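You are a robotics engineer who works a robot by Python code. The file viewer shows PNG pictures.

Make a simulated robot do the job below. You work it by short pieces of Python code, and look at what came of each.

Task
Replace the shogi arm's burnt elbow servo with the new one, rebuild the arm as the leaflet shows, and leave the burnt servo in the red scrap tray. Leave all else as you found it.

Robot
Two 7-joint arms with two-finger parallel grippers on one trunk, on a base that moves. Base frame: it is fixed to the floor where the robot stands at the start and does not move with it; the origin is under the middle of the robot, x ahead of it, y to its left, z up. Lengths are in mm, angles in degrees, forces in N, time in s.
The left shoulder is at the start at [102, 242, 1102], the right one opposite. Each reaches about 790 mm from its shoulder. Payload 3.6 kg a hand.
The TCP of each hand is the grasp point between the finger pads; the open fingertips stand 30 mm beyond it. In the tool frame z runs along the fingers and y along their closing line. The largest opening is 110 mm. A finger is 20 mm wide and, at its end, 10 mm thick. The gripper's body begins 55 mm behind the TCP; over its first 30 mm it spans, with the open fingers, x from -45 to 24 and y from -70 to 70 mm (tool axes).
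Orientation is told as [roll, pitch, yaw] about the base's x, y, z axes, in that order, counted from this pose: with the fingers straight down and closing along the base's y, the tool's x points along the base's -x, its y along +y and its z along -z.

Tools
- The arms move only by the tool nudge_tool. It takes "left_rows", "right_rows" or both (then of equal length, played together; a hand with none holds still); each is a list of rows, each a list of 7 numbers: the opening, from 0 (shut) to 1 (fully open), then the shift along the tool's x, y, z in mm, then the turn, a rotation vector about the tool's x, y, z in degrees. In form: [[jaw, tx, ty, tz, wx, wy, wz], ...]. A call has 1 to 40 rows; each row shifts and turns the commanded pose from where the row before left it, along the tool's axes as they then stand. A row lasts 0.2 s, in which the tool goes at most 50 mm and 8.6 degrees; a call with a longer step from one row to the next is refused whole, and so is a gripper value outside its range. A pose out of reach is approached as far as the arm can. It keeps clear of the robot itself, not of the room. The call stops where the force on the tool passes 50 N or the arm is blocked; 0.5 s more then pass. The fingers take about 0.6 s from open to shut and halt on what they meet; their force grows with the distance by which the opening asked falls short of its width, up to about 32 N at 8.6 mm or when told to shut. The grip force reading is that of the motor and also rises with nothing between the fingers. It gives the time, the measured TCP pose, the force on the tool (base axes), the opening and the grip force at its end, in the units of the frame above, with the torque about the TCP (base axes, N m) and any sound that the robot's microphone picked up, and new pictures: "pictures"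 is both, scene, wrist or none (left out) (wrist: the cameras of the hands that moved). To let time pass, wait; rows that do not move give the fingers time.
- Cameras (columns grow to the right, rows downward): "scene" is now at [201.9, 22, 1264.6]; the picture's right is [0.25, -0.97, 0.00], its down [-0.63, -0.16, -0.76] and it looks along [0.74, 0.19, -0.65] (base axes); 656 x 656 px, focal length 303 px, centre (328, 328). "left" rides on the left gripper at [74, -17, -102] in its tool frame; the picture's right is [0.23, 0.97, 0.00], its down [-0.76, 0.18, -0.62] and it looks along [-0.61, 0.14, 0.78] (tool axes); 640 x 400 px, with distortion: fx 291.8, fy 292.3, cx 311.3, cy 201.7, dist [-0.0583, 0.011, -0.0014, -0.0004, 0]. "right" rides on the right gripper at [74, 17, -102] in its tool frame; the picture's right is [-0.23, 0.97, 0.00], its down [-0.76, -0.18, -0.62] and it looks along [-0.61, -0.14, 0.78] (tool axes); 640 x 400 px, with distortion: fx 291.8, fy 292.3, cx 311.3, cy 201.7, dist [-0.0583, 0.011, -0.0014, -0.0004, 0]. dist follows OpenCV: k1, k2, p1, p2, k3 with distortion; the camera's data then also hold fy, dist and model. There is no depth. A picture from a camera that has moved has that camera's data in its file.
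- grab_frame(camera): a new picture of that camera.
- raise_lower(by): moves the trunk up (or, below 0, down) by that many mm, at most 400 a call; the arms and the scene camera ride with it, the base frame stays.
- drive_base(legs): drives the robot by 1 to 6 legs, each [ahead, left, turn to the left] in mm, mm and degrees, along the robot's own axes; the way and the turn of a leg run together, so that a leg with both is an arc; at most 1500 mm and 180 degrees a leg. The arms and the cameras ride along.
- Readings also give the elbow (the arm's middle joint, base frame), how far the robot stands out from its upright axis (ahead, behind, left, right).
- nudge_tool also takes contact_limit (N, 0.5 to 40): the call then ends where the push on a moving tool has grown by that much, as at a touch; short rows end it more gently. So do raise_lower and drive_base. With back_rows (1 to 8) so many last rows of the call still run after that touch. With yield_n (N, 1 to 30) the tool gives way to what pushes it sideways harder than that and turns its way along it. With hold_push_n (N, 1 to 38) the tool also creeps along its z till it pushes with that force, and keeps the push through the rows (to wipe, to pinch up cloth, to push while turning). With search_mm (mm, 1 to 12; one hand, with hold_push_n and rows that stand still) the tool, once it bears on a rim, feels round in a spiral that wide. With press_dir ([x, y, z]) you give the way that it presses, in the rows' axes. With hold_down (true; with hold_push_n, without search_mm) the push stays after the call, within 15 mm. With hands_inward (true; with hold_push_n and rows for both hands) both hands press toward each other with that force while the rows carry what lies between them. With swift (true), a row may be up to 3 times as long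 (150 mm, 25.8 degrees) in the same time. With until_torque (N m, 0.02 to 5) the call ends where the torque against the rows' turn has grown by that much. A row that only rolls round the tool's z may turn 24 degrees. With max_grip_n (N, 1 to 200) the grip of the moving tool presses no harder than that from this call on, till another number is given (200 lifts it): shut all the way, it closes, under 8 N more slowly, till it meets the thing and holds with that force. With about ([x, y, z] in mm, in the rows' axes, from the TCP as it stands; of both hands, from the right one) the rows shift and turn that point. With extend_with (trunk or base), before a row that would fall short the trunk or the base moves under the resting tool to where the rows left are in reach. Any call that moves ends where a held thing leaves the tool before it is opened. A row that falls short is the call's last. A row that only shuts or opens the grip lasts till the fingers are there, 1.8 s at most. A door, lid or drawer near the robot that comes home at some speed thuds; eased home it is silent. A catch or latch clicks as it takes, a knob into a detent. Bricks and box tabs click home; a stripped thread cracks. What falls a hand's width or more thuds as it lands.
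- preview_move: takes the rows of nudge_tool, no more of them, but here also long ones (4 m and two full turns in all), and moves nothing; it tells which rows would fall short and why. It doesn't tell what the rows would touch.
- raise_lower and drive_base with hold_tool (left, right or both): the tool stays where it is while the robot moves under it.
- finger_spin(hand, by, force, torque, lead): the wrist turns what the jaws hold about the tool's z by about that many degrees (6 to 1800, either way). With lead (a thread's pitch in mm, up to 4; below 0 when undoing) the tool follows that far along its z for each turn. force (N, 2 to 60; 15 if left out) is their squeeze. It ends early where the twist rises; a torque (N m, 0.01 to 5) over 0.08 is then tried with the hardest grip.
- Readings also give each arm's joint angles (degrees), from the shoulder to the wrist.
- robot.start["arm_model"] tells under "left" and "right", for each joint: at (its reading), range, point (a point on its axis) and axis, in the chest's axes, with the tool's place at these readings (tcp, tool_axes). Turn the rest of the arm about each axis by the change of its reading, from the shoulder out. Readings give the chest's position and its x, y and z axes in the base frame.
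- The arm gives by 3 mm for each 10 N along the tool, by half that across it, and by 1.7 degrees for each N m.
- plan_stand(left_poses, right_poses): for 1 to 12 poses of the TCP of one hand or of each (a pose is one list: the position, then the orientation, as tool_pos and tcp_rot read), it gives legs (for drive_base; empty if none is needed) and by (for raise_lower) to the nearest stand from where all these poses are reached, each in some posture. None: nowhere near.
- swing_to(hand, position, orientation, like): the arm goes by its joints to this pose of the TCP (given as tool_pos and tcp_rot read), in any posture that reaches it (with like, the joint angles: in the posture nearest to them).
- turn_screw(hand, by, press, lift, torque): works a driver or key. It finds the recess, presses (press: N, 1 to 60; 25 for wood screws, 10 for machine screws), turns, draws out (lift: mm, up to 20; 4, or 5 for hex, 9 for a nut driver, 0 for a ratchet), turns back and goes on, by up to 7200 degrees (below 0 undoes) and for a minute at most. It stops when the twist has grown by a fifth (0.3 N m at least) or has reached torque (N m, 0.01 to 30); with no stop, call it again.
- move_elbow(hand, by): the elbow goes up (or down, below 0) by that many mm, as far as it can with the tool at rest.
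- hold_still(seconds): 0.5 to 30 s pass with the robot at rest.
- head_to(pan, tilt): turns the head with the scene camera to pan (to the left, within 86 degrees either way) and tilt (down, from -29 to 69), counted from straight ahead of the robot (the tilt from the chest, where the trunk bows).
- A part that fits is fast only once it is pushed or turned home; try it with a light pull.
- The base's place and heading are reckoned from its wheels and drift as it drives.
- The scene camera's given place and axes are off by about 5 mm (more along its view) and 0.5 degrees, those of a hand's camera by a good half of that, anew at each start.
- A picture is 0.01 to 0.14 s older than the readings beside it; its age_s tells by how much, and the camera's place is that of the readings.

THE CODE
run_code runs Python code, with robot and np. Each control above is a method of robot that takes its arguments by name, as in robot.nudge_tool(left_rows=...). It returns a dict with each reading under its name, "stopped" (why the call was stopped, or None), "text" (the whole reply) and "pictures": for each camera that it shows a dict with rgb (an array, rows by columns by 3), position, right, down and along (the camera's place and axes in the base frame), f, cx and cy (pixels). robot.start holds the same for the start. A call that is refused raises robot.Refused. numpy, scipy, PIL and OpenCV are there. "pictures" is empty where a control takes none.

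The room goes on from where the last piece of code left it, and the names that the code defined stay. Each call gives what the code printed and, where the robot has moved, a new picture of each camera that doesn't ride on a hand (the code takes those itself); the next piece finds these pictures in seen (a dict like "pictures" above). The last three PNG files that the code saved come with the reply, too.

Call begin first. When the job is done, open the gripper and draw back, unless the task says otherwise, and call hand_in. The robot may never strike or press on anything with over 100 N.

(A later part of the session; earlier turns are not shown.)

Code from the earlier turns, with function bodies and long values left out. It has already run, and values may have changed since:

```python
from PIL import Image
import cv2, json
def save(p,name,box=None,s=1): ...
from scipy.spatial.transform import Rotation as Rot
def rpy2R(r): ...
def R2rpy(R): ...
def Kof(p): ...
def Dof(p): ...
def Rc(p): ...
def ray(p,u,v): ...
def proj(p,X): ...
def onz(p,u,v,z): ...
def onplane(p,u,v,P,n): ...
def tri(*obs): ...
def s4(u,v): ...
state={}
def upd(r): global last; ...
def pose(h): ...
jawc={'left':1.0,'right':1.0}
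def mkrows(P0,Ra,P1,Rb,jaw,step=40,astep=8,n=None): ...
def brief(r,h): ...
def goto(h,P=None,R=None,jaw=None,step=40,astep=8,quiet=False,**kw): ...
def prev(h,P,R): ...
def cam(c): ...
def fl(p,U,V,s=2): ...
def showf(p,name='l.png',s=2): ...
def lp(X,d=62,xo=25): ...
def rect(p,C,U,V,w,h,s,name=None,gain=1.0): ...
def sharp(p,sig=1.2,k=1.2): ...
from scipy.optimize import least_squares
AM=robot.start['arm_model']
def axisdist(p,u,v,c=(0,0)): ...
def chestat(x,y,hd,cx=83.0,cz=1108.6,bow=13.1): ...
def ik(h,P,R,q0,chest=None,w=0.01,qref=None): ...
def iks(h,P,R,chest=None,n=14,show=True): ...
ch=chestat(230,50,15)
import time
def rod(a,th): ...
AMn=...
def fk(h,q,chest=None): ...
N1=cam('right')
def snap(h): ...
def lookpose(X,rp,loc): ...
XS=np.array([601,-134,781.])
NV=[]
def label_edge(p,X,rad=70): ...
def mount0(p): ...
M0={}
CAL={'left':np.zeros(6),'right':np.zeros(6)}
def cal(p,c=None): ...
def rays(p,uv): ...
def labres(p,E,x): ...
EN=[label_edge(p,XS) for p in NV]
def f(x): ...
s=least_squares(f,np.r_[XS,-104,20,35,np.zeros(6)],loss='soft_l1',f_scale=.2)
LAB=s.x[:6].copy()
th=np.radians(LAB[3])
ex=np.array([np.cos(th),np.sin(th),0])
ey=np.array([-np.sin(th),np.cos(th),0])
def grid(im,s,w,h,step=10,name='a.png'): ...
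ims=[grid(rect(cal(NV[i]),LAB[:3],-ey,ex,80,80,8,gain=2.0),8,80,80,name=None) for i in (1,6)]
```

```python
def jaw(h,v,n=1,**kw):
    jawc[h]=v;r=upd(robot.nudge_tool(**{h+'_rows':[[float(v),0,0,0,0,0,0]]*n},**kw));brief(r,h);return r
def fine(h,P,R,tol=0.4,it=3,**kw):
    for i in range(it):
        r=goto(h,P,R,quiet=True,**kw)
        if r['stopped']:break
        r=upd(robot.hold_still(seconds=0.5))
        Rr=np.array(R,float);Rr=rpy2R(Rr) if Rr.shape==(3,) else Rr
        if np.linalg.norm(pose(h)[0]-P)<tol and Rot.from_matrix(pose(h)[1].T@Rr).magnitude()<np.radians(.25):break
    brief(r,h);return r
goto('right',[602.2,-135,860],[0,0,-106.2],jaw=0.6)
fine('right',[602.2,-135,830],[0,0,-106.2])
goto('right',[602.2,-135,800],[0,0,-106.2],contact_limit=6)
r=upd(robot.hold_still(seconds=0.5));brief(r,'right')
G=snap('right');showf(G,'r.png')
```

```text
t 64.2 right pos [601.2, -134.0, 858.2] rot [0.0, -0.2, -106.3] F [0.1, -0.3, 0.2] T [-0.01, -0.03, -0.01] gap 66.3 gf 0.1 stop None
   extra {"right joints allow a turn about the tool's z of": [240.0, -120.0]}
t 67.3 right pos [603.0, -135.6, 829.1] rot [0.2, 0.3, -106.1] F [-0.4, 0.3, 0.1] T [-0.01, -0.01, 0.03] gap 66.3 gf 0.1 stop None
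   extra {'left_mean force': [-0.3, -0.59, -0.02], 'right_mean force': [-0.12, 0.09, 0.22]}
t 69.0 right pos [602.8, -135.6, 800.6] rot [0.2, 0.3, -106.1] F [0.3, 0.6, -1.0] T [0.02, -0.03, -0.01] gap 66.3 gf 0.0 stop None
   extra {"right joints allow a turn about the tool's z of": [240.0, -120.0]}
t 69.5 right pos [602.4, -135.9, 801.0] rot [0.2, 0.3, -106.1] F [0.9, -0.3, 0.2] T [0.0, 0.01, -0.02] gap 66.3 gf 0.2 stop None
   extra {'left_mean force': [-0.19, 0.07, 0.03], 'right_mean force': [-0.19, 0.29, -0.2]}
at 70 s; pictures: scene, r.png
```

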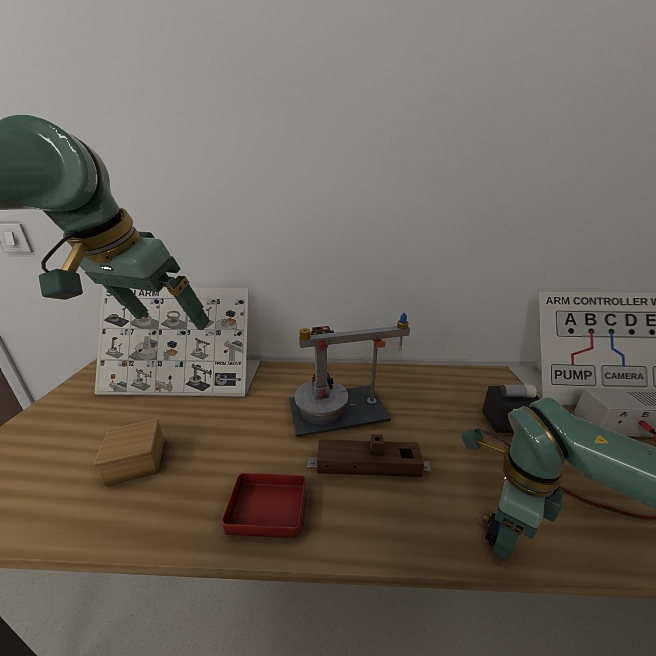

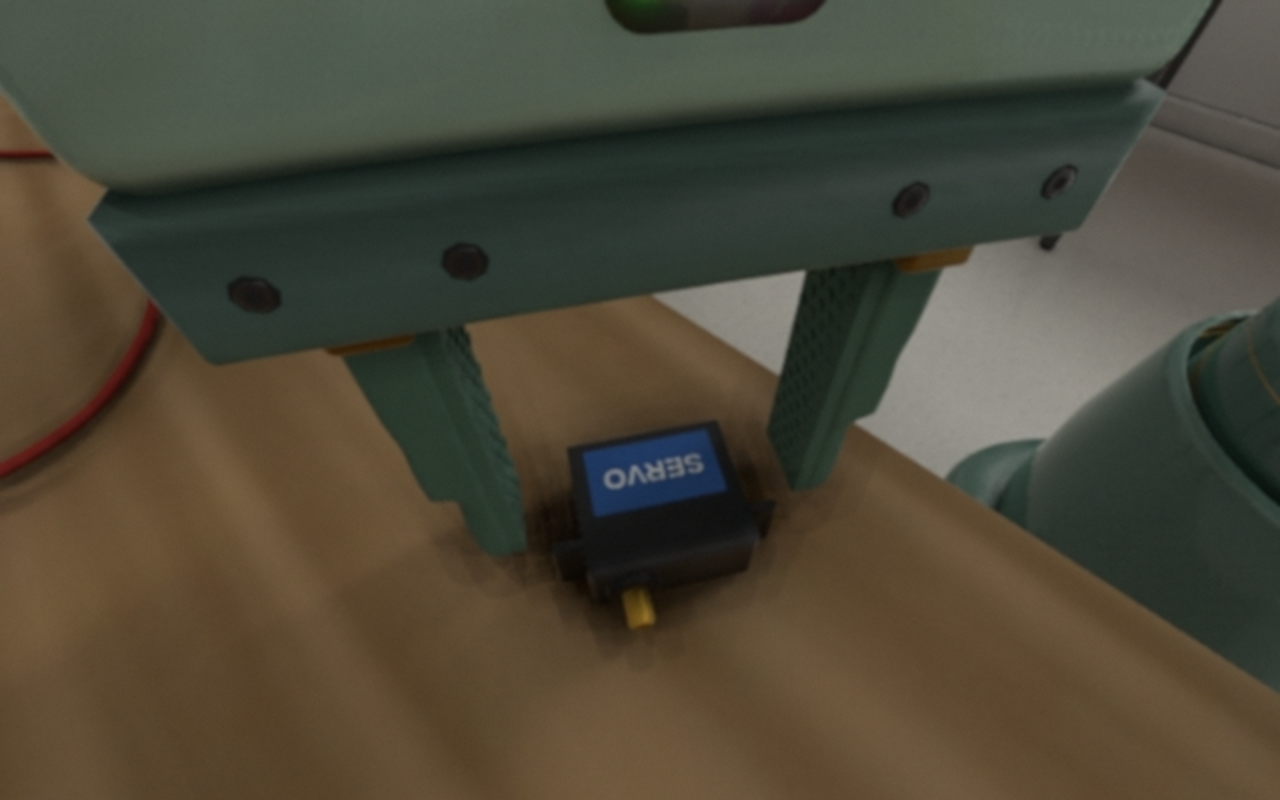

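```python
jaw('right',0.0,max_grip_n=20)
r=upd(robot.hold_still(seconds=0.5));brief(r,'right')
G1=snap('right')
goto('right',[602,-135,850],[0,0,-106.2],step=15)
goto('right',[560,-135,960],[0,0,-106.2])
G2=snap('right')
Image.fromarray(np.hstack([G1['rgb'][::-1,::-1][150:350,220:440],G2['rgb'][::-1,::-1][150:350,220:440]])).resize((1320,600),Image.LANCZOS).save('r.png')
brief(last,'right')
```

```text
t 71.6 right pos [601.9, -135.7, 801.8] rot [-0.1, 0.1, -106.1] F [-0.1, -0.4, -0.4] T [0.01, 0.02, 0.01] gap 39.2 gf 18.1 stop None
   extra {'left_mean force': [0.0, -0.06, 0.05], 'right_mean force': [-0.07, 0.18, -0.13], "right joints allow a turn about the tool's z of": [240.0, -120.0]}
t 72.1 right pos [602.0, -135.8, 801.8] rot [0.0, 0.1, -106.1] F [0.0, 0.2, 0.4] T [0.01, -0.01, -0.01] gap 39.2 gf 18.9 stop None
   extra {'left_mean force': [0.42, 0.35, 0.28], 'right_mean force': [0.0, -0.24, 0.41]}
t 73.9 right pos [601.7, -136.2, 850.3] rot [0.0, 0.1, -106.1] F [0.1, -0.3, 0.0] T [-0.01, 0.01, 0.01] gap 39.2 gf 18.5 stop None
   extra {"right joints allow a turn about the tool's z of": [240.0, -120.0]}
t 74.9 right pos [559.0, -133.0, 958.8] rot [0.0, 0.3, -106.6] F [-0.7, 0.9, 0.0] T [-0.01, 0.01, 0.03] gap 39.2 gf 18.6 stop None
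   extra {"right joints allow a turn about the tool's z of": [240.0, -120.0]}
t 75.4 right pos [559.1, -132.9, 958.8] rot [0.0, 0.3, -106.6] F [-0.2, -0.7, -0.9] T [0.01, 0.02, -0.03] gap 39.2 gf 19.1 stop None
   extra {'left_mean force': [-0.01, 0.2, -0.13], 'right_mean force': [-0.24, 0.39, -0.27]}
at 75 s; pictures: scene, r.png
```

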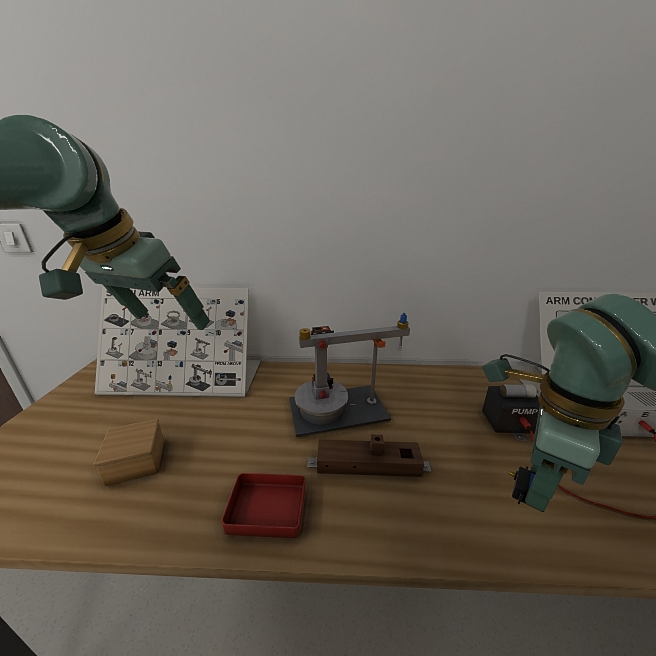

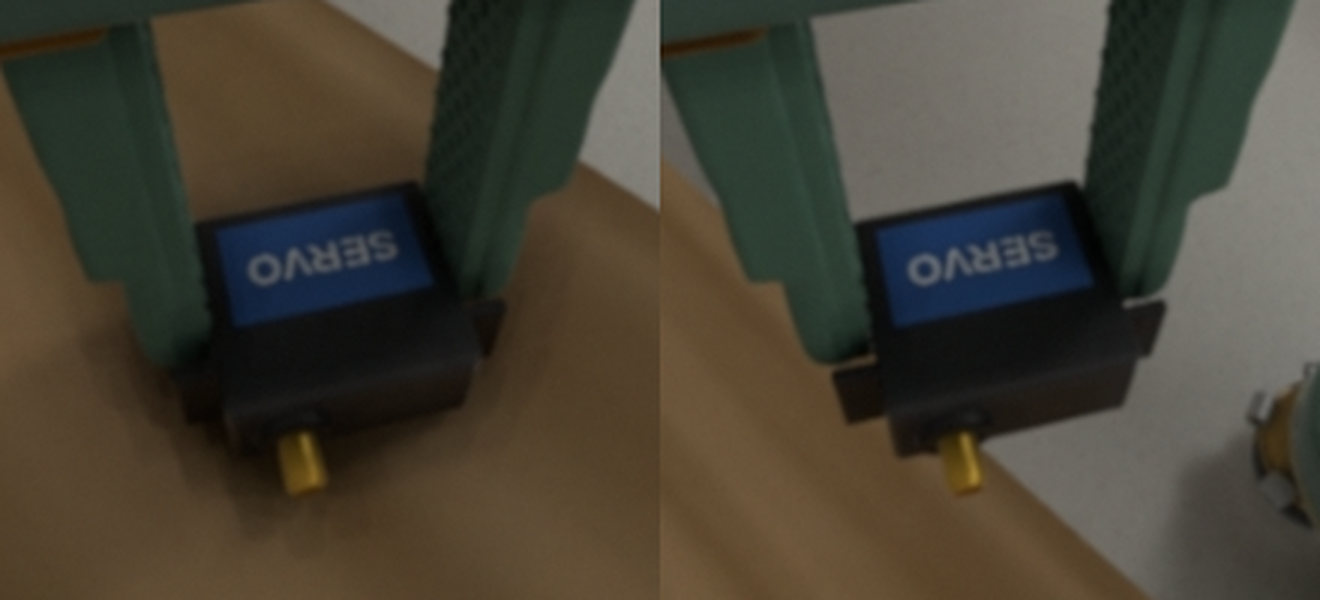

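```python
goto('right',[500,-220,1100],[0,0,-60])
t0=time.time()
print('L servo');iks('left',[820,270,1000],[0,0,33.7],ch,n=40)
print('L pin');iks('left',[761,248,992],[0,0,33.7],ch,n=30)
print('L new');iks('left',[600,370,800],[0,0,33.7],ch,n=30)
print('L tray');iks('left',[510,260,810],[0,0,0],ch,n=30)
print('L side');iks('left',[330,380,960],[0,-25,-115],None,n=30)
print(time.time()-t0)
prev('left',[330,380,960],[0,-25,-115])
```

```text
t 77.0 right pos [501.2, -219.6, 1099.1] rot [-0.6, -0.5, -59.8] F [-0.2, 0.2, -0.1] T [0.02, -0.01, -0.02] gap 39.2 gf 18.3 stop None
   extra {"right joints allow a turn about the tool's z of": [300.0, -60.0]}
L servo
   [ 119.    6. -105.   54. -104.  108. -151.] margin 21 elbow [ 557.  392. 1184.]
   [ 93.  -2. -44.  53. 156. 164. 165.] margin 0 elbow [ 573.  362. 1071.]
   [ 109.    7.  -83.   53.  134. -124.  109.] margin 30 elbow [ 564.  397. 1142.]
L pin
   [ 121.   14. -103.   77. -104.  104. -133.] margin 37 elbow [ 539.  434. 1193.]
   [ 114.   15.  -92.   77.  137. -114.  119.] margin 27 elbow [ 545.  440. 1160.]
L new
   [  98.   50. -106.  118. -129.   88. -116.] margin 26 elbow [ 421.  580. 1076.]
   [-59. 140.  43. 118. 103. -62. 109.] margin 7 elbow [ 456.  551. 1164.]
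   [  77.   51.  -82.  118.  104. -106.  119.] margin 26 elbow [ 400.  578. 1013.]
   [ 40.  32. -32. 118. 152. 164. 172.] margin 0 elbow [367. 494. 872.]
L tray
   [ 104.   35. -116.  138. -134.   86. -114.] margin 6 elbow [ 486.  532. 1096.]
   [  87.   39.  -99.  138.  100. -105.  118.] margin 6 elbow [ 460.  544. 1029.]
   [ 45.  32. -57. 138. 158. 164. 172.] margin 0 elbow [384. 492. 879.]
L side
   [ 33. 109. -26. 123. -79.  93.  56.] margin 21 elbow [  96.  542. 1196.]
   [113. -20.  92. 123.  17. 134. -89.] margin 3 elbow [ 403.  166. 1148.]
   [ 43. 104. -32. 123. 155. -99. -63.] margin 9 elbow [  93.  549. 1167.]
   [ 106.  -19.   86.  123.  -53. -146. -164.] margin 4 elbow [ 406.  167. 1116.]
   [127. -17. 106. 123.  24. 112. -70.] margin 6 elbow [ 385.  177. 1218.]
   [ -26.   81.   50.  123.  160. -125.  -39.] margin 4 elbow [ 101.  555. 1069.]
   [ -22.   81.   47.  123. -110.  127.   53.] margin 21 elbow [ 101.  554. 1065.]
29.95834732055664
every row is in reach
at 77 s; pictures: scene
```

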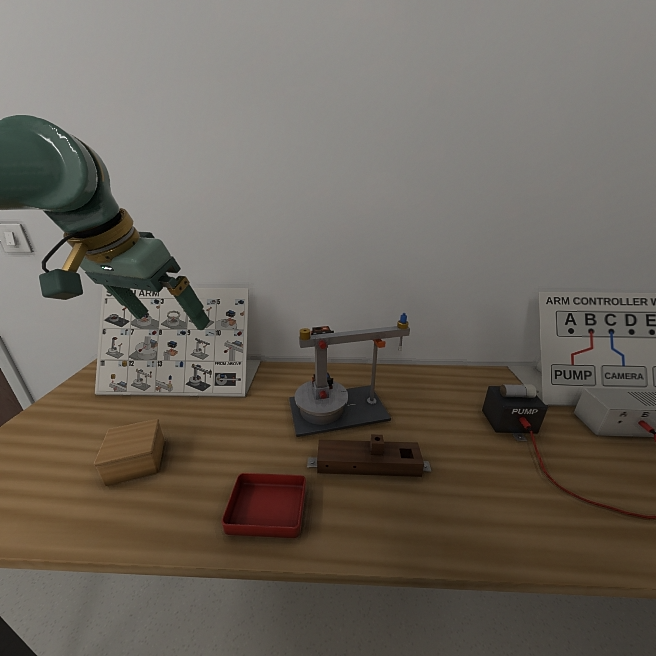

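```python
goto('left',[300,400,980],[0,-35,-110])
B2=snap('left');showf(B2)
q=rect(B2,[150,0,800],[-1,0,0],[0,0,1],600,600,1.5,gain=1.2);grid(q,1.5,600,600,50,'a.png');
```

```text
t 81.0 left pos [348.6, 398.4, 1013.1] rot [-1.9, -33.1, -85.5] F [0.5, 0.0, -0.5] T [0.0, 0.01, 0.0] gap 109.9 gf 0.0 stop None
   extra {'left hand out of reach, approached as far as the arm can': 'row 12 (row 12: joint 1, 5 at its end (1 is at the shoulder); short by 19.0 mm and 8.0 degrees)', "left joints allow a turn about the tool's z of": [140.0, -200.0]}
at 81 s; pictures: scene, l.png, a.png
```

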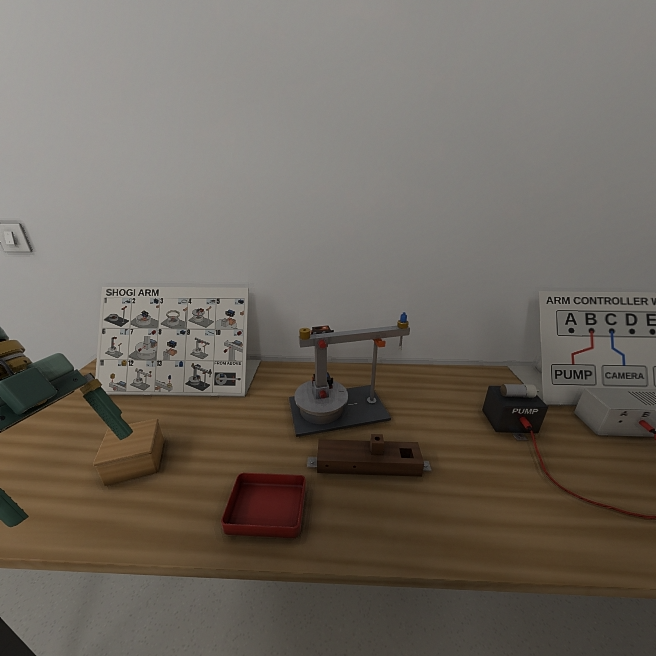

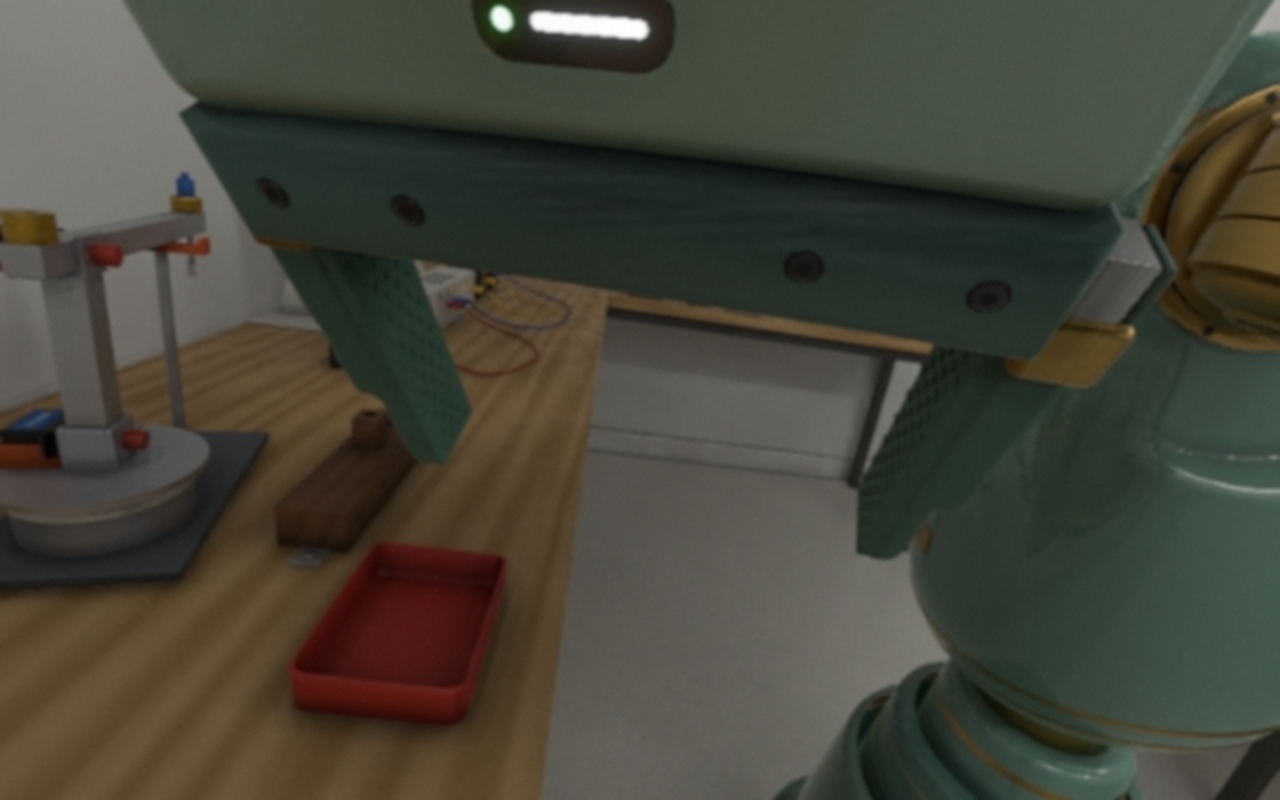

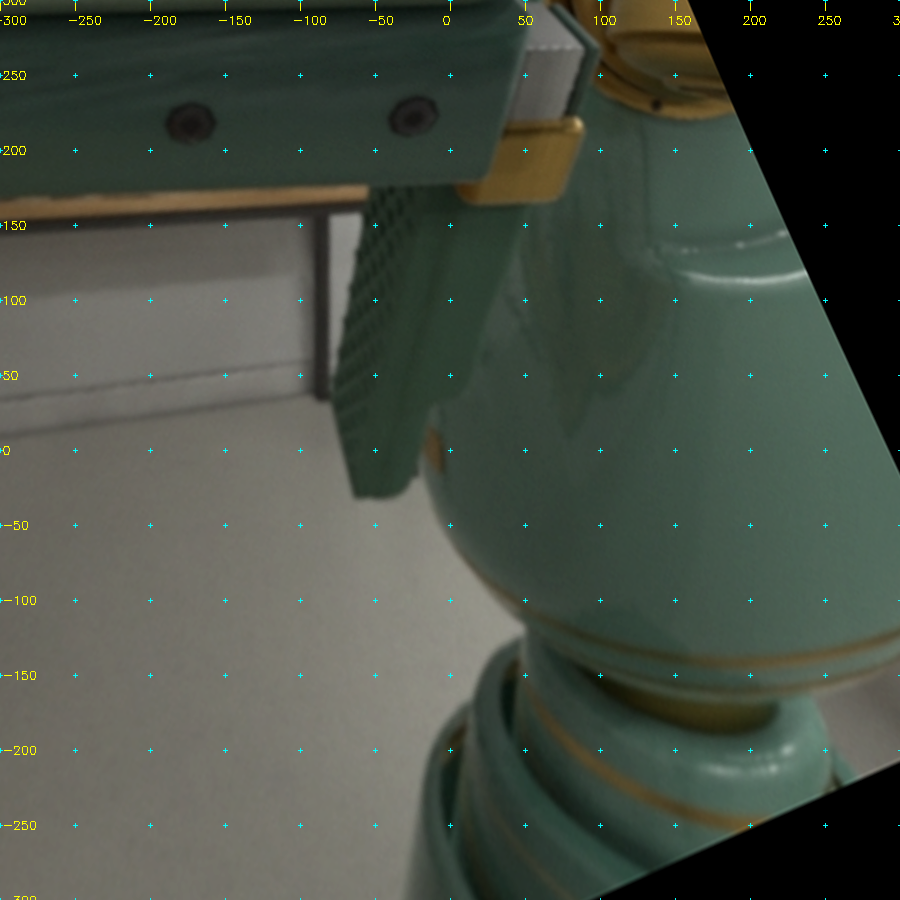

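```python
goto('left',[400,400,1080],[0,-25,-50])
q,e=ik('left',np.array([470,400,1100.]),[0,-15,0],np.array([114,35,-92,97,137,-114,100.]));print(q,e)
r=upd(robot.swing_to(hand='left',position=[470,400,1100],orientation=[0,-15,0],like=list(map(float,q))));print(r['text'])
```

```text
t 83.0 left pos [398.4, 400.4, 1078.8] rot [0.2, -25.2, -49.9] F [-0.6, -0.1, -0.9] T [-0.01, 0.0, 0.01] gap 109.9 gf 0.1 stop None
   extra {"left joints allow a turn about the tool's z of": [190.0, -150.0]}
[ 129.09   74.5   -84.53  108.1   145.47 -131.06   82.4 ] 0.008080221594320345
t: 88.9
left_tool_pos: [470.0, 399.5, 1099.7]
left_tcp_rot: [0.1, -14.7, -0.2]
left_force: [-0.4, 0.5, -0.6]
left_torque: [0.02, 0.03, 0.0]
left_finger_gap: 109.9
left_grip_force: 0.1
left_joint angles: [120.8, 74.4, -77.3, 108.5, 144.2, -132.1, 83.2]
left_elbow: [203.3, 538.4, 1149.8]
right_tool_pos: [500.4, -219.2, 1100.7]
right_tcp_rot: [-0.4, -0.5, -60.0]
right_force: [0.2, -0.6, 0.1]
right_torque: [0.01, -0.05, -0.02]
right_finger_gap: 39.2
right_grip_force: 18.0
right_joint angles: [135.1, 42.6, -100.7, 97.3, -108.0, 122.7, -108.1]
right_elbow: [313.7, -432.7, 1236.2]
trunk travel left (down, up): [-216.0, 547.0]
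robot x, y, heading: [1.7, 1.1, 0.0]
stands out: [561.0, 275.0, 602.0, 502.0]
chest position: [80.8, 0.1, 1112.4]
chest axes: [[0.9748, 0.0, -0.2232], [0.0, 1.0, -0.0001], [0.2232, 0.0001, 0.9748]]
head pan, tilt: [20.0, 25.0]
at 89 s; pictures: scene
```

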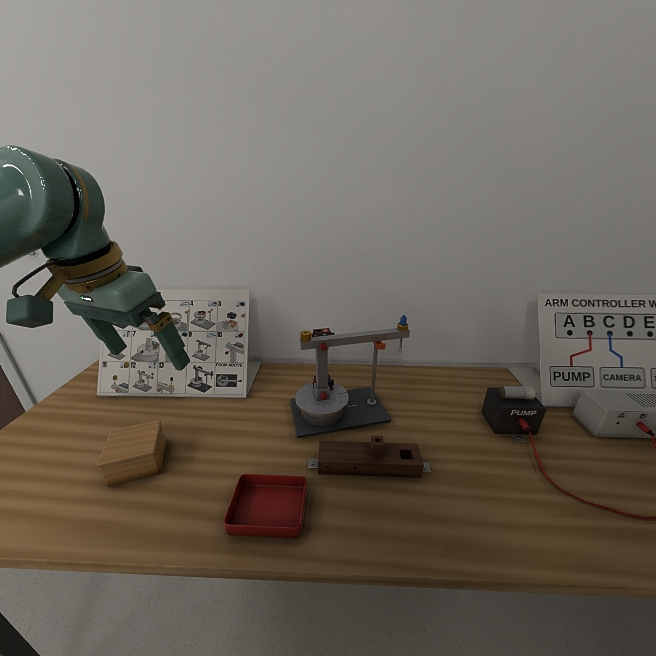

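```python
r=upd(robot.drive_base(legs=[[0,0,15]]));print(r['robot x, y, heading'],r['stopped'])
x,y,hd=r['robot x, y, heading'];d=np.array([222-x,45-y]);c,s=np.cos(np.radians(hd)),np.sin(np.radians(hd))
r=upd(robot.drive_base(legs=[[float(d@[c,s]),float(d@[-s,c]),0]],contact_limit=15));print(r['text'])
r=upd(robot.head_to(pan=3,tilt=32));S4=r['pictures']['scene'];save(S4,'s.png',(150,150,510,560),3)
```

```text
[2.7, 2.2, 15.0] None
t: 95.5
left_tool_pos: [567.8, 548.1, 1100.8]
left_tcp_rot: [0.2, -14.8, 14.7]
left_force: [-0.3, -0.2, -0.2]
left_torque: [0.0, -0.01, 0.04]
left_finger_gap: 109.9
left_grip_force: 0.1
left_joint angles: [120.8, 74.4, -77.3, 108.4, 144.3, -132.1, 83.2]
left_elbow: [276.1, 608.9, 1150.0]
right_tool_pos: [755.3, -41.8, 1098.5]
right_tcp_rot: [0.0, -0.1, -45.2]
right_force: [0.0, -0.4, -0.5]
right_torque: [0.04, -0.01, 0.0]
right_finger_gap: 39.2
right_grip_force: 18.6
right_joint angles: [134.9, 43.0, -100.3, 97.6, -107.8, 122.3, -107.9]
right_elbow: [626.3, -297.0, 1237.1]
trunk travel left (down, up): [-225.0, 538.0]
robot x, y, heading: [216.9, 39.3, 14.6]
stands out: [560.0, 291.0, 601.0, 504.0]
chest position: [295.4, 62.7, 1112.6]
chest axes: [[0.9425, 0.2487, -0.2231], [-0.2551, 0.9669, 0.0003], [0.2158, 0.0566, 0.9748]]
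head pan, tilt: [20.0, 25.0]
at 97 s; pictures: scene, s.png
```

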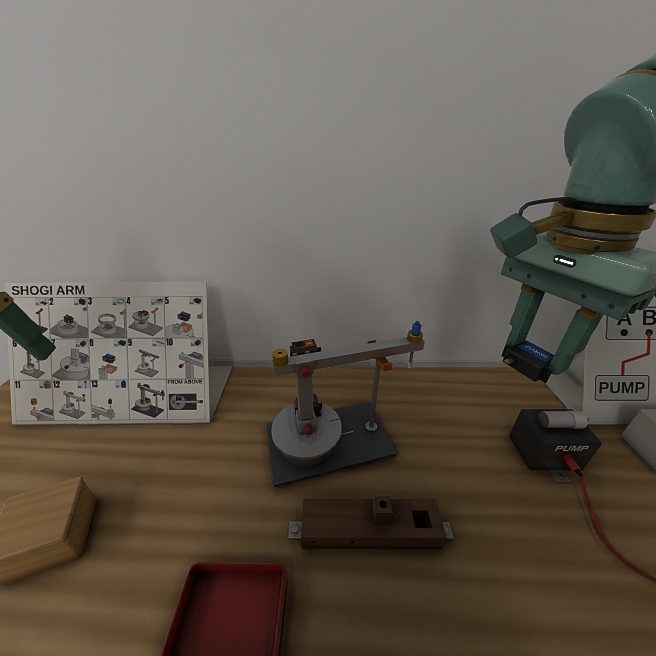

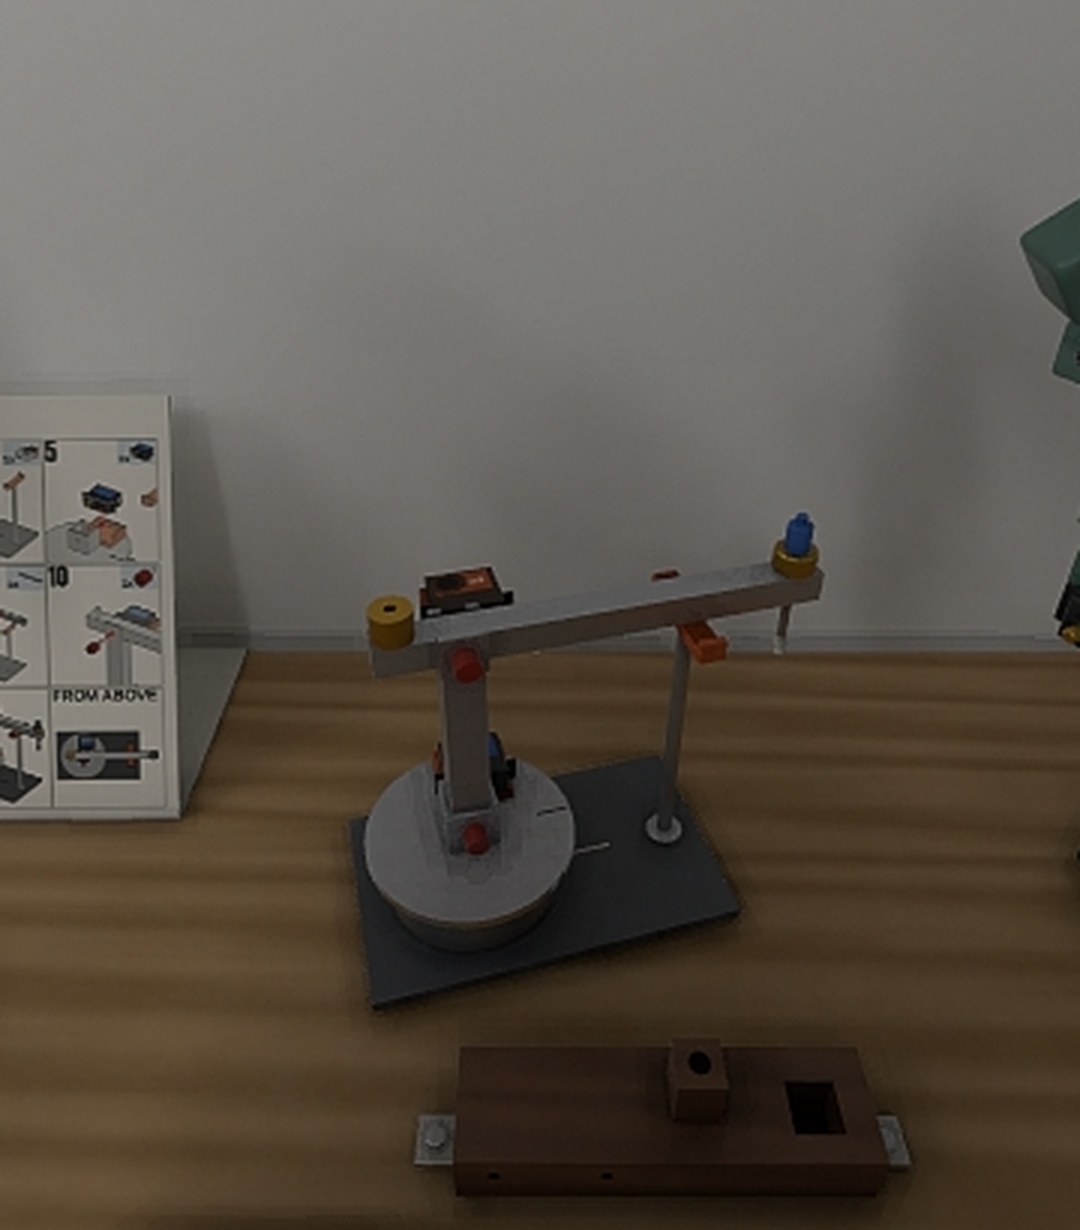

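```python
for n,(u,v) in dict(trayFR=(286,566),trayFL=(191,564),plate=(275,485),plate2=(396,454),plate3=(266,424),jig1=(302,548),jig2=(443,547),blk=(80,553)).items(): print(n,onz(S4,u,v,790 if 'tray' in n else 765))
print(proj(S4,[605,365,764]))
goto('left',[540,660,1100],[0,-15,15])
goto('right',[620,60,1010],[0,0,0])
prev('right',[605,365,900],[0,0,33.7])
print(state['right_joint angles'])
```

```text
trayFR [566.58 208.86 790.  ]
trayFL [528.9  333.76 790.  ]
plate [678.05 282.9  765.  ]
plate2 [806.19  86.88 765.  ]
plate3 [794.64 361.67 765.  ]
jig1 [602.23 200.99 765.  ]
jig2 [668.06   0.15 765.  ]
blk [495.98 510.96 765.  ]
[209.96 511.56]
t 97.9 left pos [541.7, 660.0, 1098.8] rot [-0.2, -15.1, 15.1] F [0.2, -1.3, -0.6] T [0.02, 0.03, -0.02] gap 109.9 gf 0.1 stop None
   extra {"left joints allow a turn about the tool's z of": [250.0, -110.0]}
t 99.6 right pos [619.6, 58.4, 1013.5] rot [0.0, -0.2, 0.0] F [0.6, -0.8, -0.7] T [0.0, -0.03, 0.02] gap 39.2 gf 18.6 stop None
   extra {"right joints allow a turn about the tool's z of": [310.0, -60.0]}
right hand would fall short: row 9 (row 9: joint 2 at its end (1 is at the shoulder); short by 29.0 mm and 3.0 degrees; no clear posture reaches the last pose from here; it does with the base 71.0 mm ahead and 71.0 to the left; it does with the tool turned by [12.0, 8.0, 0.0] degrees about the base axes; with extend_with the robot looks for a place from which the rows are in reach)
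[123.1, 30.3, -92.5, 121.2, -105.0, 106.3, -108.8]
at 100 s; pictures: scene
```

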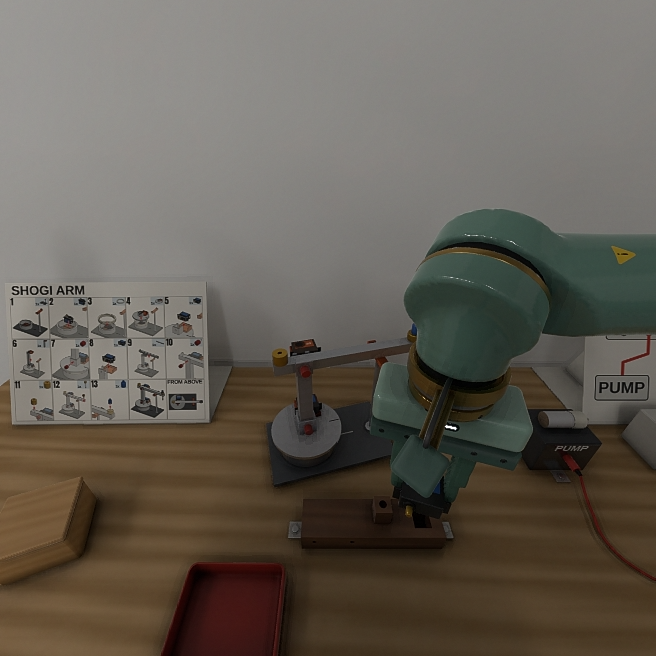

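```python
for P in ([608,300,800],[612,285,800]):
    P0,Ra=pose('right');R1=rpy2R([0,0,25]);Pm=np.array([P[0],P[1],900.])
    rows=mkrows(P0,Ra,Pm,R1,0)+mkrows(Pm,R1,P,R1,0)
    print(robot.preview_move(right_rows=rows)['text'])
    q,e=ik('right',np.array(P),R1,np.array(state['right_joint angles']));print(q,e,fk('right',q)[2][3])
```

```text
every row is in reach
[  95.38  -16.8  -105.02   66.28 -118.     89.86 -132.53] 0.0100832482999343 [ 622.73   20.41 1063.3 ]
every row is in reach
[  96.39  -13.76 -105.75   70.73 -117.44   88.77 -130.77] 0.008104045412648789 [ 633.02    6.9  1067.32]
at 100 s; pictures: scene
```

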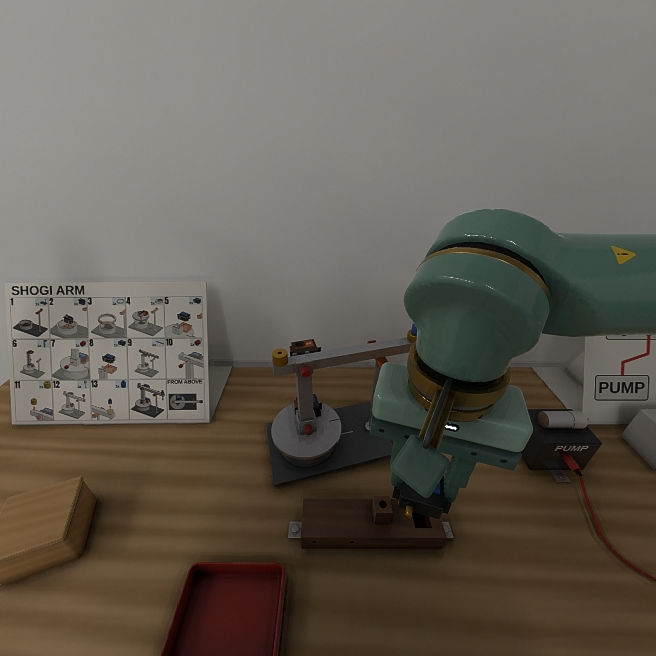

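```python
goto('right',[608,300,900],[0,0,25])
goto('right',[608,300,812],[0,0,25],step=20)
r=upd(robot.hold_still(seconds=0.5));brief(r,'right')
r=goto('right',[608,300,797],[0,0,25],step=1,contact_limit=2.5)
r=upd(robot.hold_still(seconds=0.6));brief(r,'right')
G=snap('right');showf(G,'r.png')
```

```text
t 101.5 right pos [607.4, 300.8, 899.1] rot [0.2, 0.3, 25.1] F [-1.0, -0.2, -0.6] T [0.0, -0.01, 0.02] gap 39.2 gf 19.3 stop None
   extra {"right joints allow a turn about the tool's z of": [330.0, -40.0]}
t 102.9 right pos [608.4, 300.3, 812.0] rot [0.1, -0.1, 25.1] F [0.5, -0.5, -1.3] T [0.03, 0.0, 0.0] gap 39.2 gf 18.5 stop None
   extra {"right joints allow a turn about the tool's z of": [320.0, -40.0]}
t 103.4 right pos [609.4, 301.8, 811.1] rot [0.1, -0.1, 25.1] F [0.2, -0.1, -1.2] T [0.0, 0.02, -0.03] gap 39.2 gf 18.6 stop None
   extra {'left_mean force': [0.44, -0.41, -0.09], 'right_mean force': [0.03, 0.37, -0.08]}
t 106.4 right pos [607.8, 298.5, 800.1] rot [-0.1, 0.1, 24.8] F [0.2, 0.9, 0.8] T [0.03, 0.04, -0.03] gap 39.2 gf 18.5 stop stopped in row 13 (right hand): the force on the tool changed by as much as was asked; the commanded pose now lies on the row's line, as far along as the tool got
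   extra {"right joints allow a turn about the tool's z of": [320.0, -40.0], 'stopped in row 13 (right hand)': "the force on the tool changed by as much as was asked; the commanded pose now lies on the row's line, as far along as the tool got"}
t 107.0 right pos [607.9, 298.5, 800.1] rot [-0.1, 0.1, 24.8] F [-0.5, 0.6, 0.7] T [0.03, 0.05, 0.0] gap 39.2 gf 19.0 stop None
   extra {'left_mean force': [0.18, -0.07, -0.24], 'right_mean force': [0.01, -0.2, 0.94]}
at 108 s; pictures: scene, r.png
```

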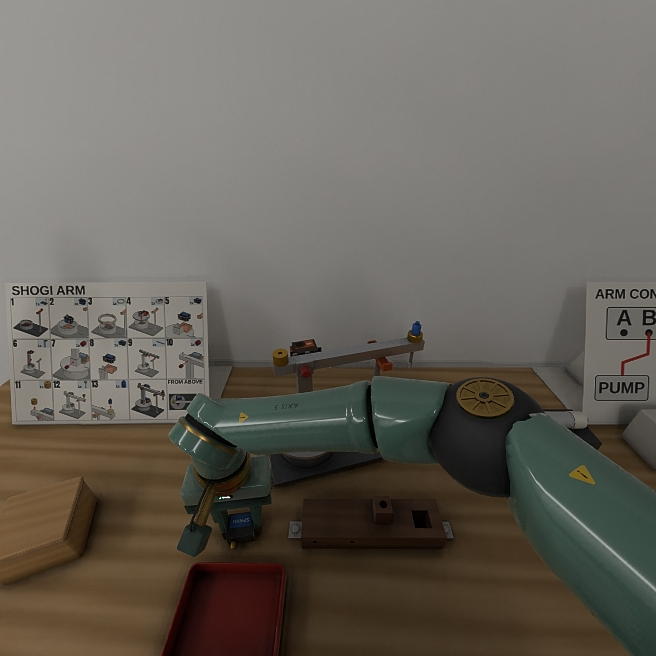

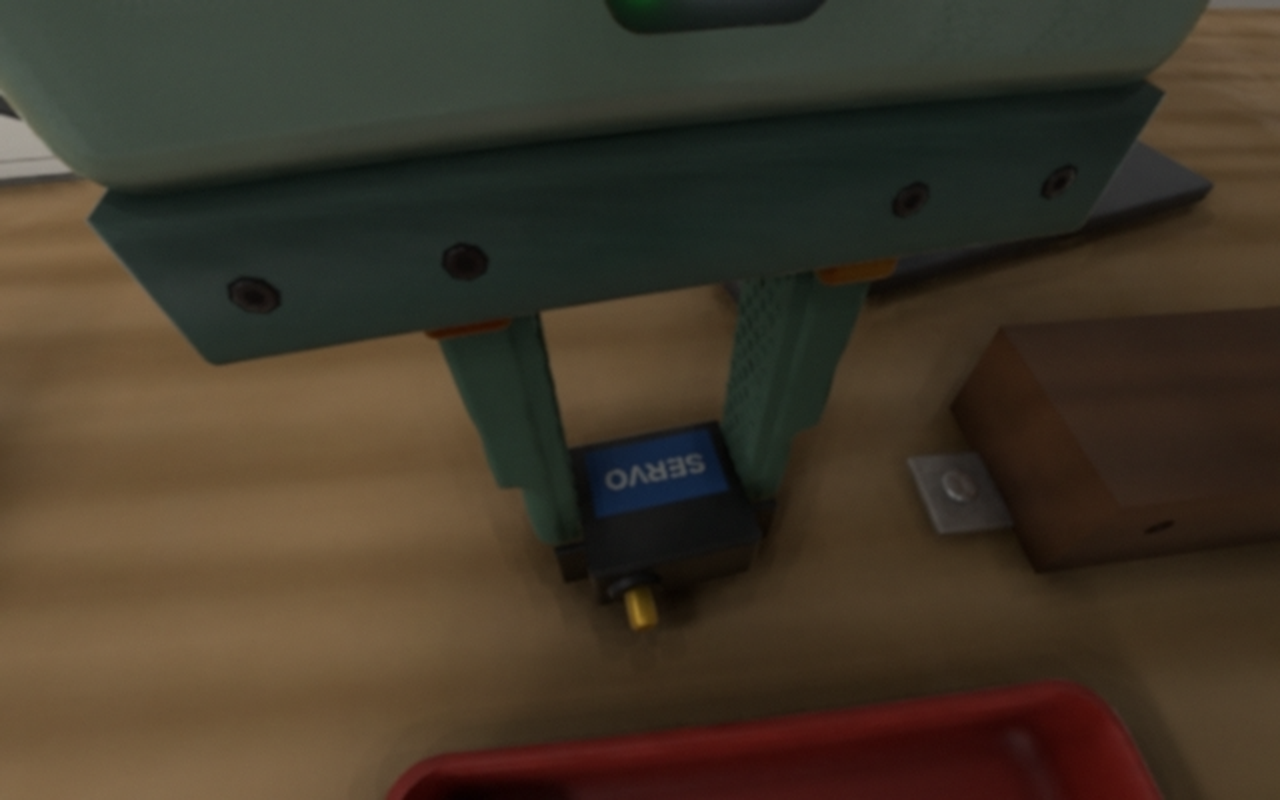

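```python
CMD={h:pose(h) for h in ('left','right')}
def asR(R):
    R=np.array(R,float);return rpy2R(R) if R.shape==(3,) else R
def blend(h,k):
    P,R=CMD[h];Pm,Rm=pose(h)
    CMD[h]=(P+k*(Pm-P),R@Rot.from_rotvec(k*Rot.from_matrix(R.T@Rm).as_rotvec()).as_matrix())
def brief(r,h):
    P,R=CMD[h];Pm,Rm=pose(h)
    print('t',r['t'],h,'pos',r[h+'_tool_pos'],'rot',r[h+'_tcp_rot'],'dev',np.round(Pm-P,1),'F',r.get(h+'_mean force',r[h+'_force']),'T',r[h+'_torque'],'gap',r[h+'_finger_gap'],'gf',r[h+'_grip_force'],'| STOP '+r['stopped'][:70] if r['stopped'] else '')
    known=set(robot.start.keys())
    ex={k:v for k,v in r.items() if k not in known and 'mean force' not in k and 'allow a turn' not in k and not k.startswith('stopped in')}
    if ex: print('   extra',ex)
def goto(h,P=None,R=None,jaw=None,step=40,astep=8,quiet=False,k=0.0,still=0,**kw):
    P0,Ra=CMD[h]
    P=P0.copy() if P is None else np.array(P,float)
    R=Ra if R is None else asR(R)
    if jaw is None: jaw=jawc[h]
    jawc[h]=jaw
    rows=mkrows(P0,Ra,P,R,jaw,step,astep)+[[float(jaw),0,0,0,0,0,0]]*still
    short=False
    for i in range(0,len(rows),40):
        r=upd(robot.nudge_tool(**{h+'_rows':rows[i:i+40]},**kw))
        short=any('out of reach' in kk for kk in r)
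        if r['stopped'] or short:break
    if short: CMD[h]=pose(h)
    elif r['stopped']:
        d=P-P0;L=np.linalg.norm(d)
        if L>1e-6:
            f=np.clip((pose(h)[0]-P0)@d/L**2,0,1);CMD[h]=(P0+f*d,Ra@Rot.from_rotvec(f*Rot.from_matrix(Ra.T@R).as_rotvec()).as_matrix())
        else: CMD[h]=pose(h)
    else:
        CMD[h]=(P,R)
    if not quiet or r['stopped'] or short: brief(r,h)
    if k and not r['stopped']: blend(h,k)
    return r
def rel(h,d,**kw): return goto(h,CMD[h][0]+np.array(d,float),**kw)
def prev(h,P,R):
    P0,Ra=CMD[h]
    r=robot.preview_move(**{h+'_rows':mkrows(P0,Ra,P,asR(R),jawc[h])}); print(r['text']); return r
def still(h,s=0.6):
    r=upd(robot.hold_still(seconds=s));brief(r,h);return r
def snap(h):
    r=upd(robot.hold_still(seconds=0.5));p=cam(h);p['tcp']=pose(h);p['hand']=h;p['cmd']=CMD[h];p['gap']=state[h+'_finger_gap'];return p
jaw('right',0.6)
rel('right',[0,0,100],step=25)
goto('right',[620,100,1000],[0,0,0])
goto('right',[680,-100,1080],[0,0,-60])
for i in range(3): still('right')
```

```text
t 108.2 right pos [608.2, 298.8, 800.5] rot [-0.2, 0.1, 24.8] dev [0.3 0.4 0.4] F [-0.04, 0.18, 0.63] T [0.01, 0.0, 0.01] gap 66.2 gf 0.0 
t 109.3 right pos [607.0, 300.0, 901.4] rot [-0.1, 0.1, 24.8] dev [-0.9  1.6  1.3] F [-0.5, -0.9, 0.0] T [0.02, 0.01, -0.03] gap 66.2 gf 0.0 
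t 111.0 right pos [618.7, 100.8, 1000.9] rot [0.5, -0.1, -0.2] dev [-1.3  0.8  0.9] F [1.1, -0.3, -0.1] T [0.01, -0.01, -0.04] gap 66.2 gf 0.1 
t 113.1 right pos [678.8, -99.1, 1081.5] rot [0.3, 0.3, -60.3] dev [-1.2  0.9  1.5] F [-0.6, -0.4, -0.3] T [0.03, -0.05, -0.02] gap 66.2 gf 0.0 
t 113.7 right pos [679.2, -99.1, 1081.2] rot [0.3, 0.1, -60.2] dev [-0.8  0.9  1.2] F [0.22, -0.17, -0.07] T [-0.02, 0.03, 0.01] gap 66.2 gf 0.1 
t 114.3 right pos [679.2, -99.1, 1081.2] rot [0.3, 0.1, -60.1] dev [-0.8  0.9  1.2] F [-0.02, 0.22, -0.29] T [0.01, 0.02, 0.01] gap 66.2 gf 0.0 
t 114.9 right pos [679.2, -99.1, 1081.2] rot [0.3, 0.1, -60.1] dev [-0.8  0.9  1.2] F [0.29, -0.18, 0.18] T [0.0, -0.01, 0.0] gap 66.2 gf 0.1
at 115 s; pictures: scene
```

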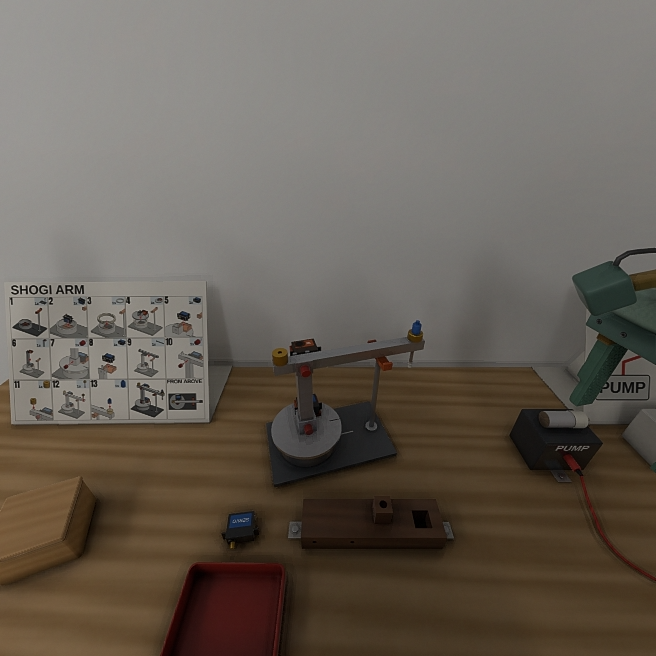

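```python
blend('right',0.8)
CMD['left']=pose('left')
XS=np.array([608,299,783.5])
goto('left',[590,380,950],[0,0,20])
LV_=[]
for rp,loc in [([0,0,25],[0,0,50]),([0,0,25],[30,10,70]),([0,0,70],[5,15,55]),([0,0,-10],[-10,-10,70]),([0,-15,0],[10,-15,85]),([0,0,-50],[0,10,55]),([0,0,-90],[15,10,55]),([0,-20,-70],[10,0,90]),([0,0,-110],[0,10,70]),([0,0,-30],[20,-20,60])]:
    goto('left',*lookpose(XS,rp,loc),quiet=True);LV_.append(snap('left'));print(np.round(pose('left')[0]-CMD['left'][0],1),Rot.from_matrix(pose('left')[1]@CMD['left'][1].T).as_rotvec(degrees=True))
M0['left']=(np.mean([mount0(p)[0] for p in LV_],0),Rot.from_matrix(np.mean([mount0(p)[1] for p in LV_],0)).as_matrix());print(M0['left'])
EL=[label_edge(p,XS) for p in LV_]
def usecmd(p): q=dict(p);q['tcp']=p['cmd'];return q
for fn in (lambda p:p,usecmd):
    def f(x): return np.concatenate([labres(cal(fn(p),x[6:]),E,x)*.3 for p,E in zip(LV_,EL)]+[x[6:9]/3*.3,x[9:]/.3*.3])
    s=least_squares(f,np.r_[XS,25,18,32,np.zeros(6)],loss='soft_l1',f_scale=.2);print(s.x)
    print([np.sqrt(np.mean(labres(cal(fn(p),s.x[6:]),E,s.x)**2)).round(2).item() for p,E in zip(LV_,EL)])
```

```text
t 117.7 left pos [590.1, 380.2, 949.1] rot [-0.2, -0.1, 19.7] dev [ 0.1  0.2 -0.9] F [-0.2, 0.2, -1.1] T [0.0, 0.0, 0.01] gap 109.9 gf 0.1 
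[-0.2  0.7 -2. ] [ 0.01  0.22 -0.  ]
[-0.6  0.9 -1.6] [ 0.01  0.22 -0.  ]
[-1.3  0.6 -0.4] [ 0.13  0.06 -0.1 ]
[ 0.4  1.3 -0.3] [-0.12 -0.08  0.1 ]
[-0.5  0.4  1.4] [-0.1   0.2  -0.23]
[ 0.8  0.7 -0.2] [0.15 0.13 0.1 ]
[ 0.3  0.2 -0.3] [ 0.1  0.3 -0.2]
[-1.2  0.8 -0.6] [ 0.38  0.14 -0.2 ]
[ 1.  -0.7 -0.2] [-0.25  0.2  -0.3 ]
[-1.6 -1.5 -0.1] [ 0.04 -0.14  0.  ]
(array([  73.35,  -16.97, -102.41]), array([[ 0.23,  0.97,  0.  ],
       [-0.76,  0.18, -0.62],
       [-0.61,  0.14,  0.78]]))
[607.6  298.72 776.85  22.79  17.81  31.42   1.35   1.49  -0.56  -1.3    1.7   -1.14]
[0.67, 0.33, 0.27, 0.29, 0.42, 0.44, 0.29, 0.49, 0.43, 0.6]
[608.31 298.45 780.44  24.72  18.48  32.61   6.83  -2.03  -7.27   0.16   0.52   0.23]
[0.26, 0.19, 0.23, 0.16, 0.37, 0.25, 0.26, 0.5, 0.28, 0.42]
at 139 s; pictures: scene
```

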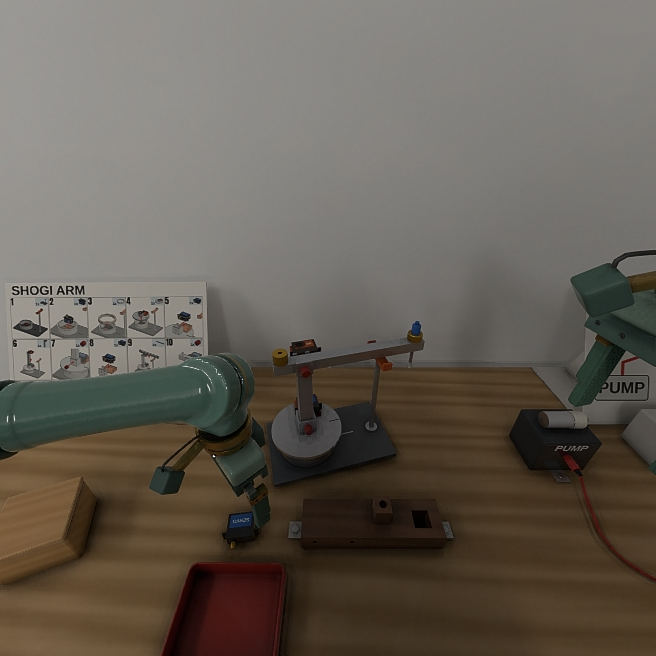

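```python
def fitT(pairs):
    def f(x):
        E=Rot.from_rotvec(x[3:],degrees=True).as_matrix();c=pairs[-1][0][0];o=[]
        for (P,R),(Pm,Rm) in pairs:
            o+=list((E@(P-c)+c+x[:3]-Pm)/.7)+list(Rot.from_matrix(E@R@Rm.T).as_rotvec(degrees=True)/.15)
        return o
    x=least_squares(f,np.zeros(6)).x;E=Rot.from_rotvec(x[3:],degrees=True).as_matrix();c=pairs[-1][0][0]
    return x,(lambda T:(E@(T[0]-c)+c+x[:3],E@T[1]))
x,F=fitT([(p['cmd'],p['tcp']) for p in LV_]);print(x)
for p in LV_:p['cmd']=F(p['cmd'])
CMD['left']=F(CMD['left'])
def calfit(views,Es,x0,z0):
    def f(x): return np.concatenate([labres(cal(p,x[6:]),E,x)/np.sqrt(len(E))/.15 for p,E in zip(views,Es)]+[x[6:9]/2.5,x[9:]/.3,[(x[2]-z0)/1.0]])
    s=least_squares(f,np.r_[x0,np.zeros(6)]);print(s.x,np.sqrt(np.diag(np.linalg.inv(s.jac.T@s.jac))))
    print([np.sqrt(np.mean(labres(cal(p,s.x[6:]),E,s.x)**2)).round(2).item() for p,E in zip(views,Es)]);return s.x
xl=calfit([usecmd(p) for p in LV_],EL,np.r_[XS,25,18,32],783)
xr=calfit(NV,EN,LAB,784)
CAL['left']=xl[6:];CAL['right']=xr[6:]
def overlay(p,pts,s=3,box=None,name='a.png',lines=(),gain=1.0,flip=True):
    im=np.clip(p['rgb'].astype(float)*gain,0,255).astype('u1');im=cv2.resize(im,None,fx=s,fy=s,interpolation=cv2.INTER_CUBIC)
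    T=lambda uv:tuple(np.round((np.array(uv)+.5)*s-.5).astype(int).tolist())
    for X in pts: cv2.drawMarker(im,T(proj(p,X)),(0,255,255),0,9,1)
    for a,b in lines: cv2.line(im,T(proj(p,a)),T(proj(p,b)),(0,255,0),1)
    if box: im=im[int(box[1]*s):int(box[3]*s),int(box[0]*s):int(box[2]*s)]
    if flip: im=im[::-1,::-1]
    if name:Image.fromarray(im).save(name)
    return im
for p,nm in ((usecmd(LV_[1]),'a.png'),(NV[1],'b.png')):
    P,R=p['tcp'];overlay(cal(p),[P+R@np.array([a,b,30]) for a in(-10,10) for b in (-55,55)],4,(170,80,470,240),nm,gain=1.4)
```

```text
[-0.3   0.31 -0.48  0.04  0.13 -0.08]
[607.89 298.88 780.73  24.78  18.38  32.46   6.05  -2.59  -7.31   0.08   0.27   0.29] [0.09 0.1  0.56 0.4  0.14 0.2  0.76 0.73 0.69 0.22 0.22 0.18]
[0.25, 0.23, 0.2, 0.16, 0.41, 0.25, 0.37, 0.45, 0.26, 0.44]
[ 602.15 -135.03  784.2  -106.19   17.92   31.72   -1.72   -1.54   -0.68    0.03   -0.04    0.06] [0.1  0.09 0.56 0.45 0.16 0.23 0.71 0.63 0.7  0.22 0.21 0.2 ]
[0.64, 0.24, 0.27, 0.44, 0.2, 0.68, 0.37, 0.26]
at 139 s; pictures: a.png, b.png
```

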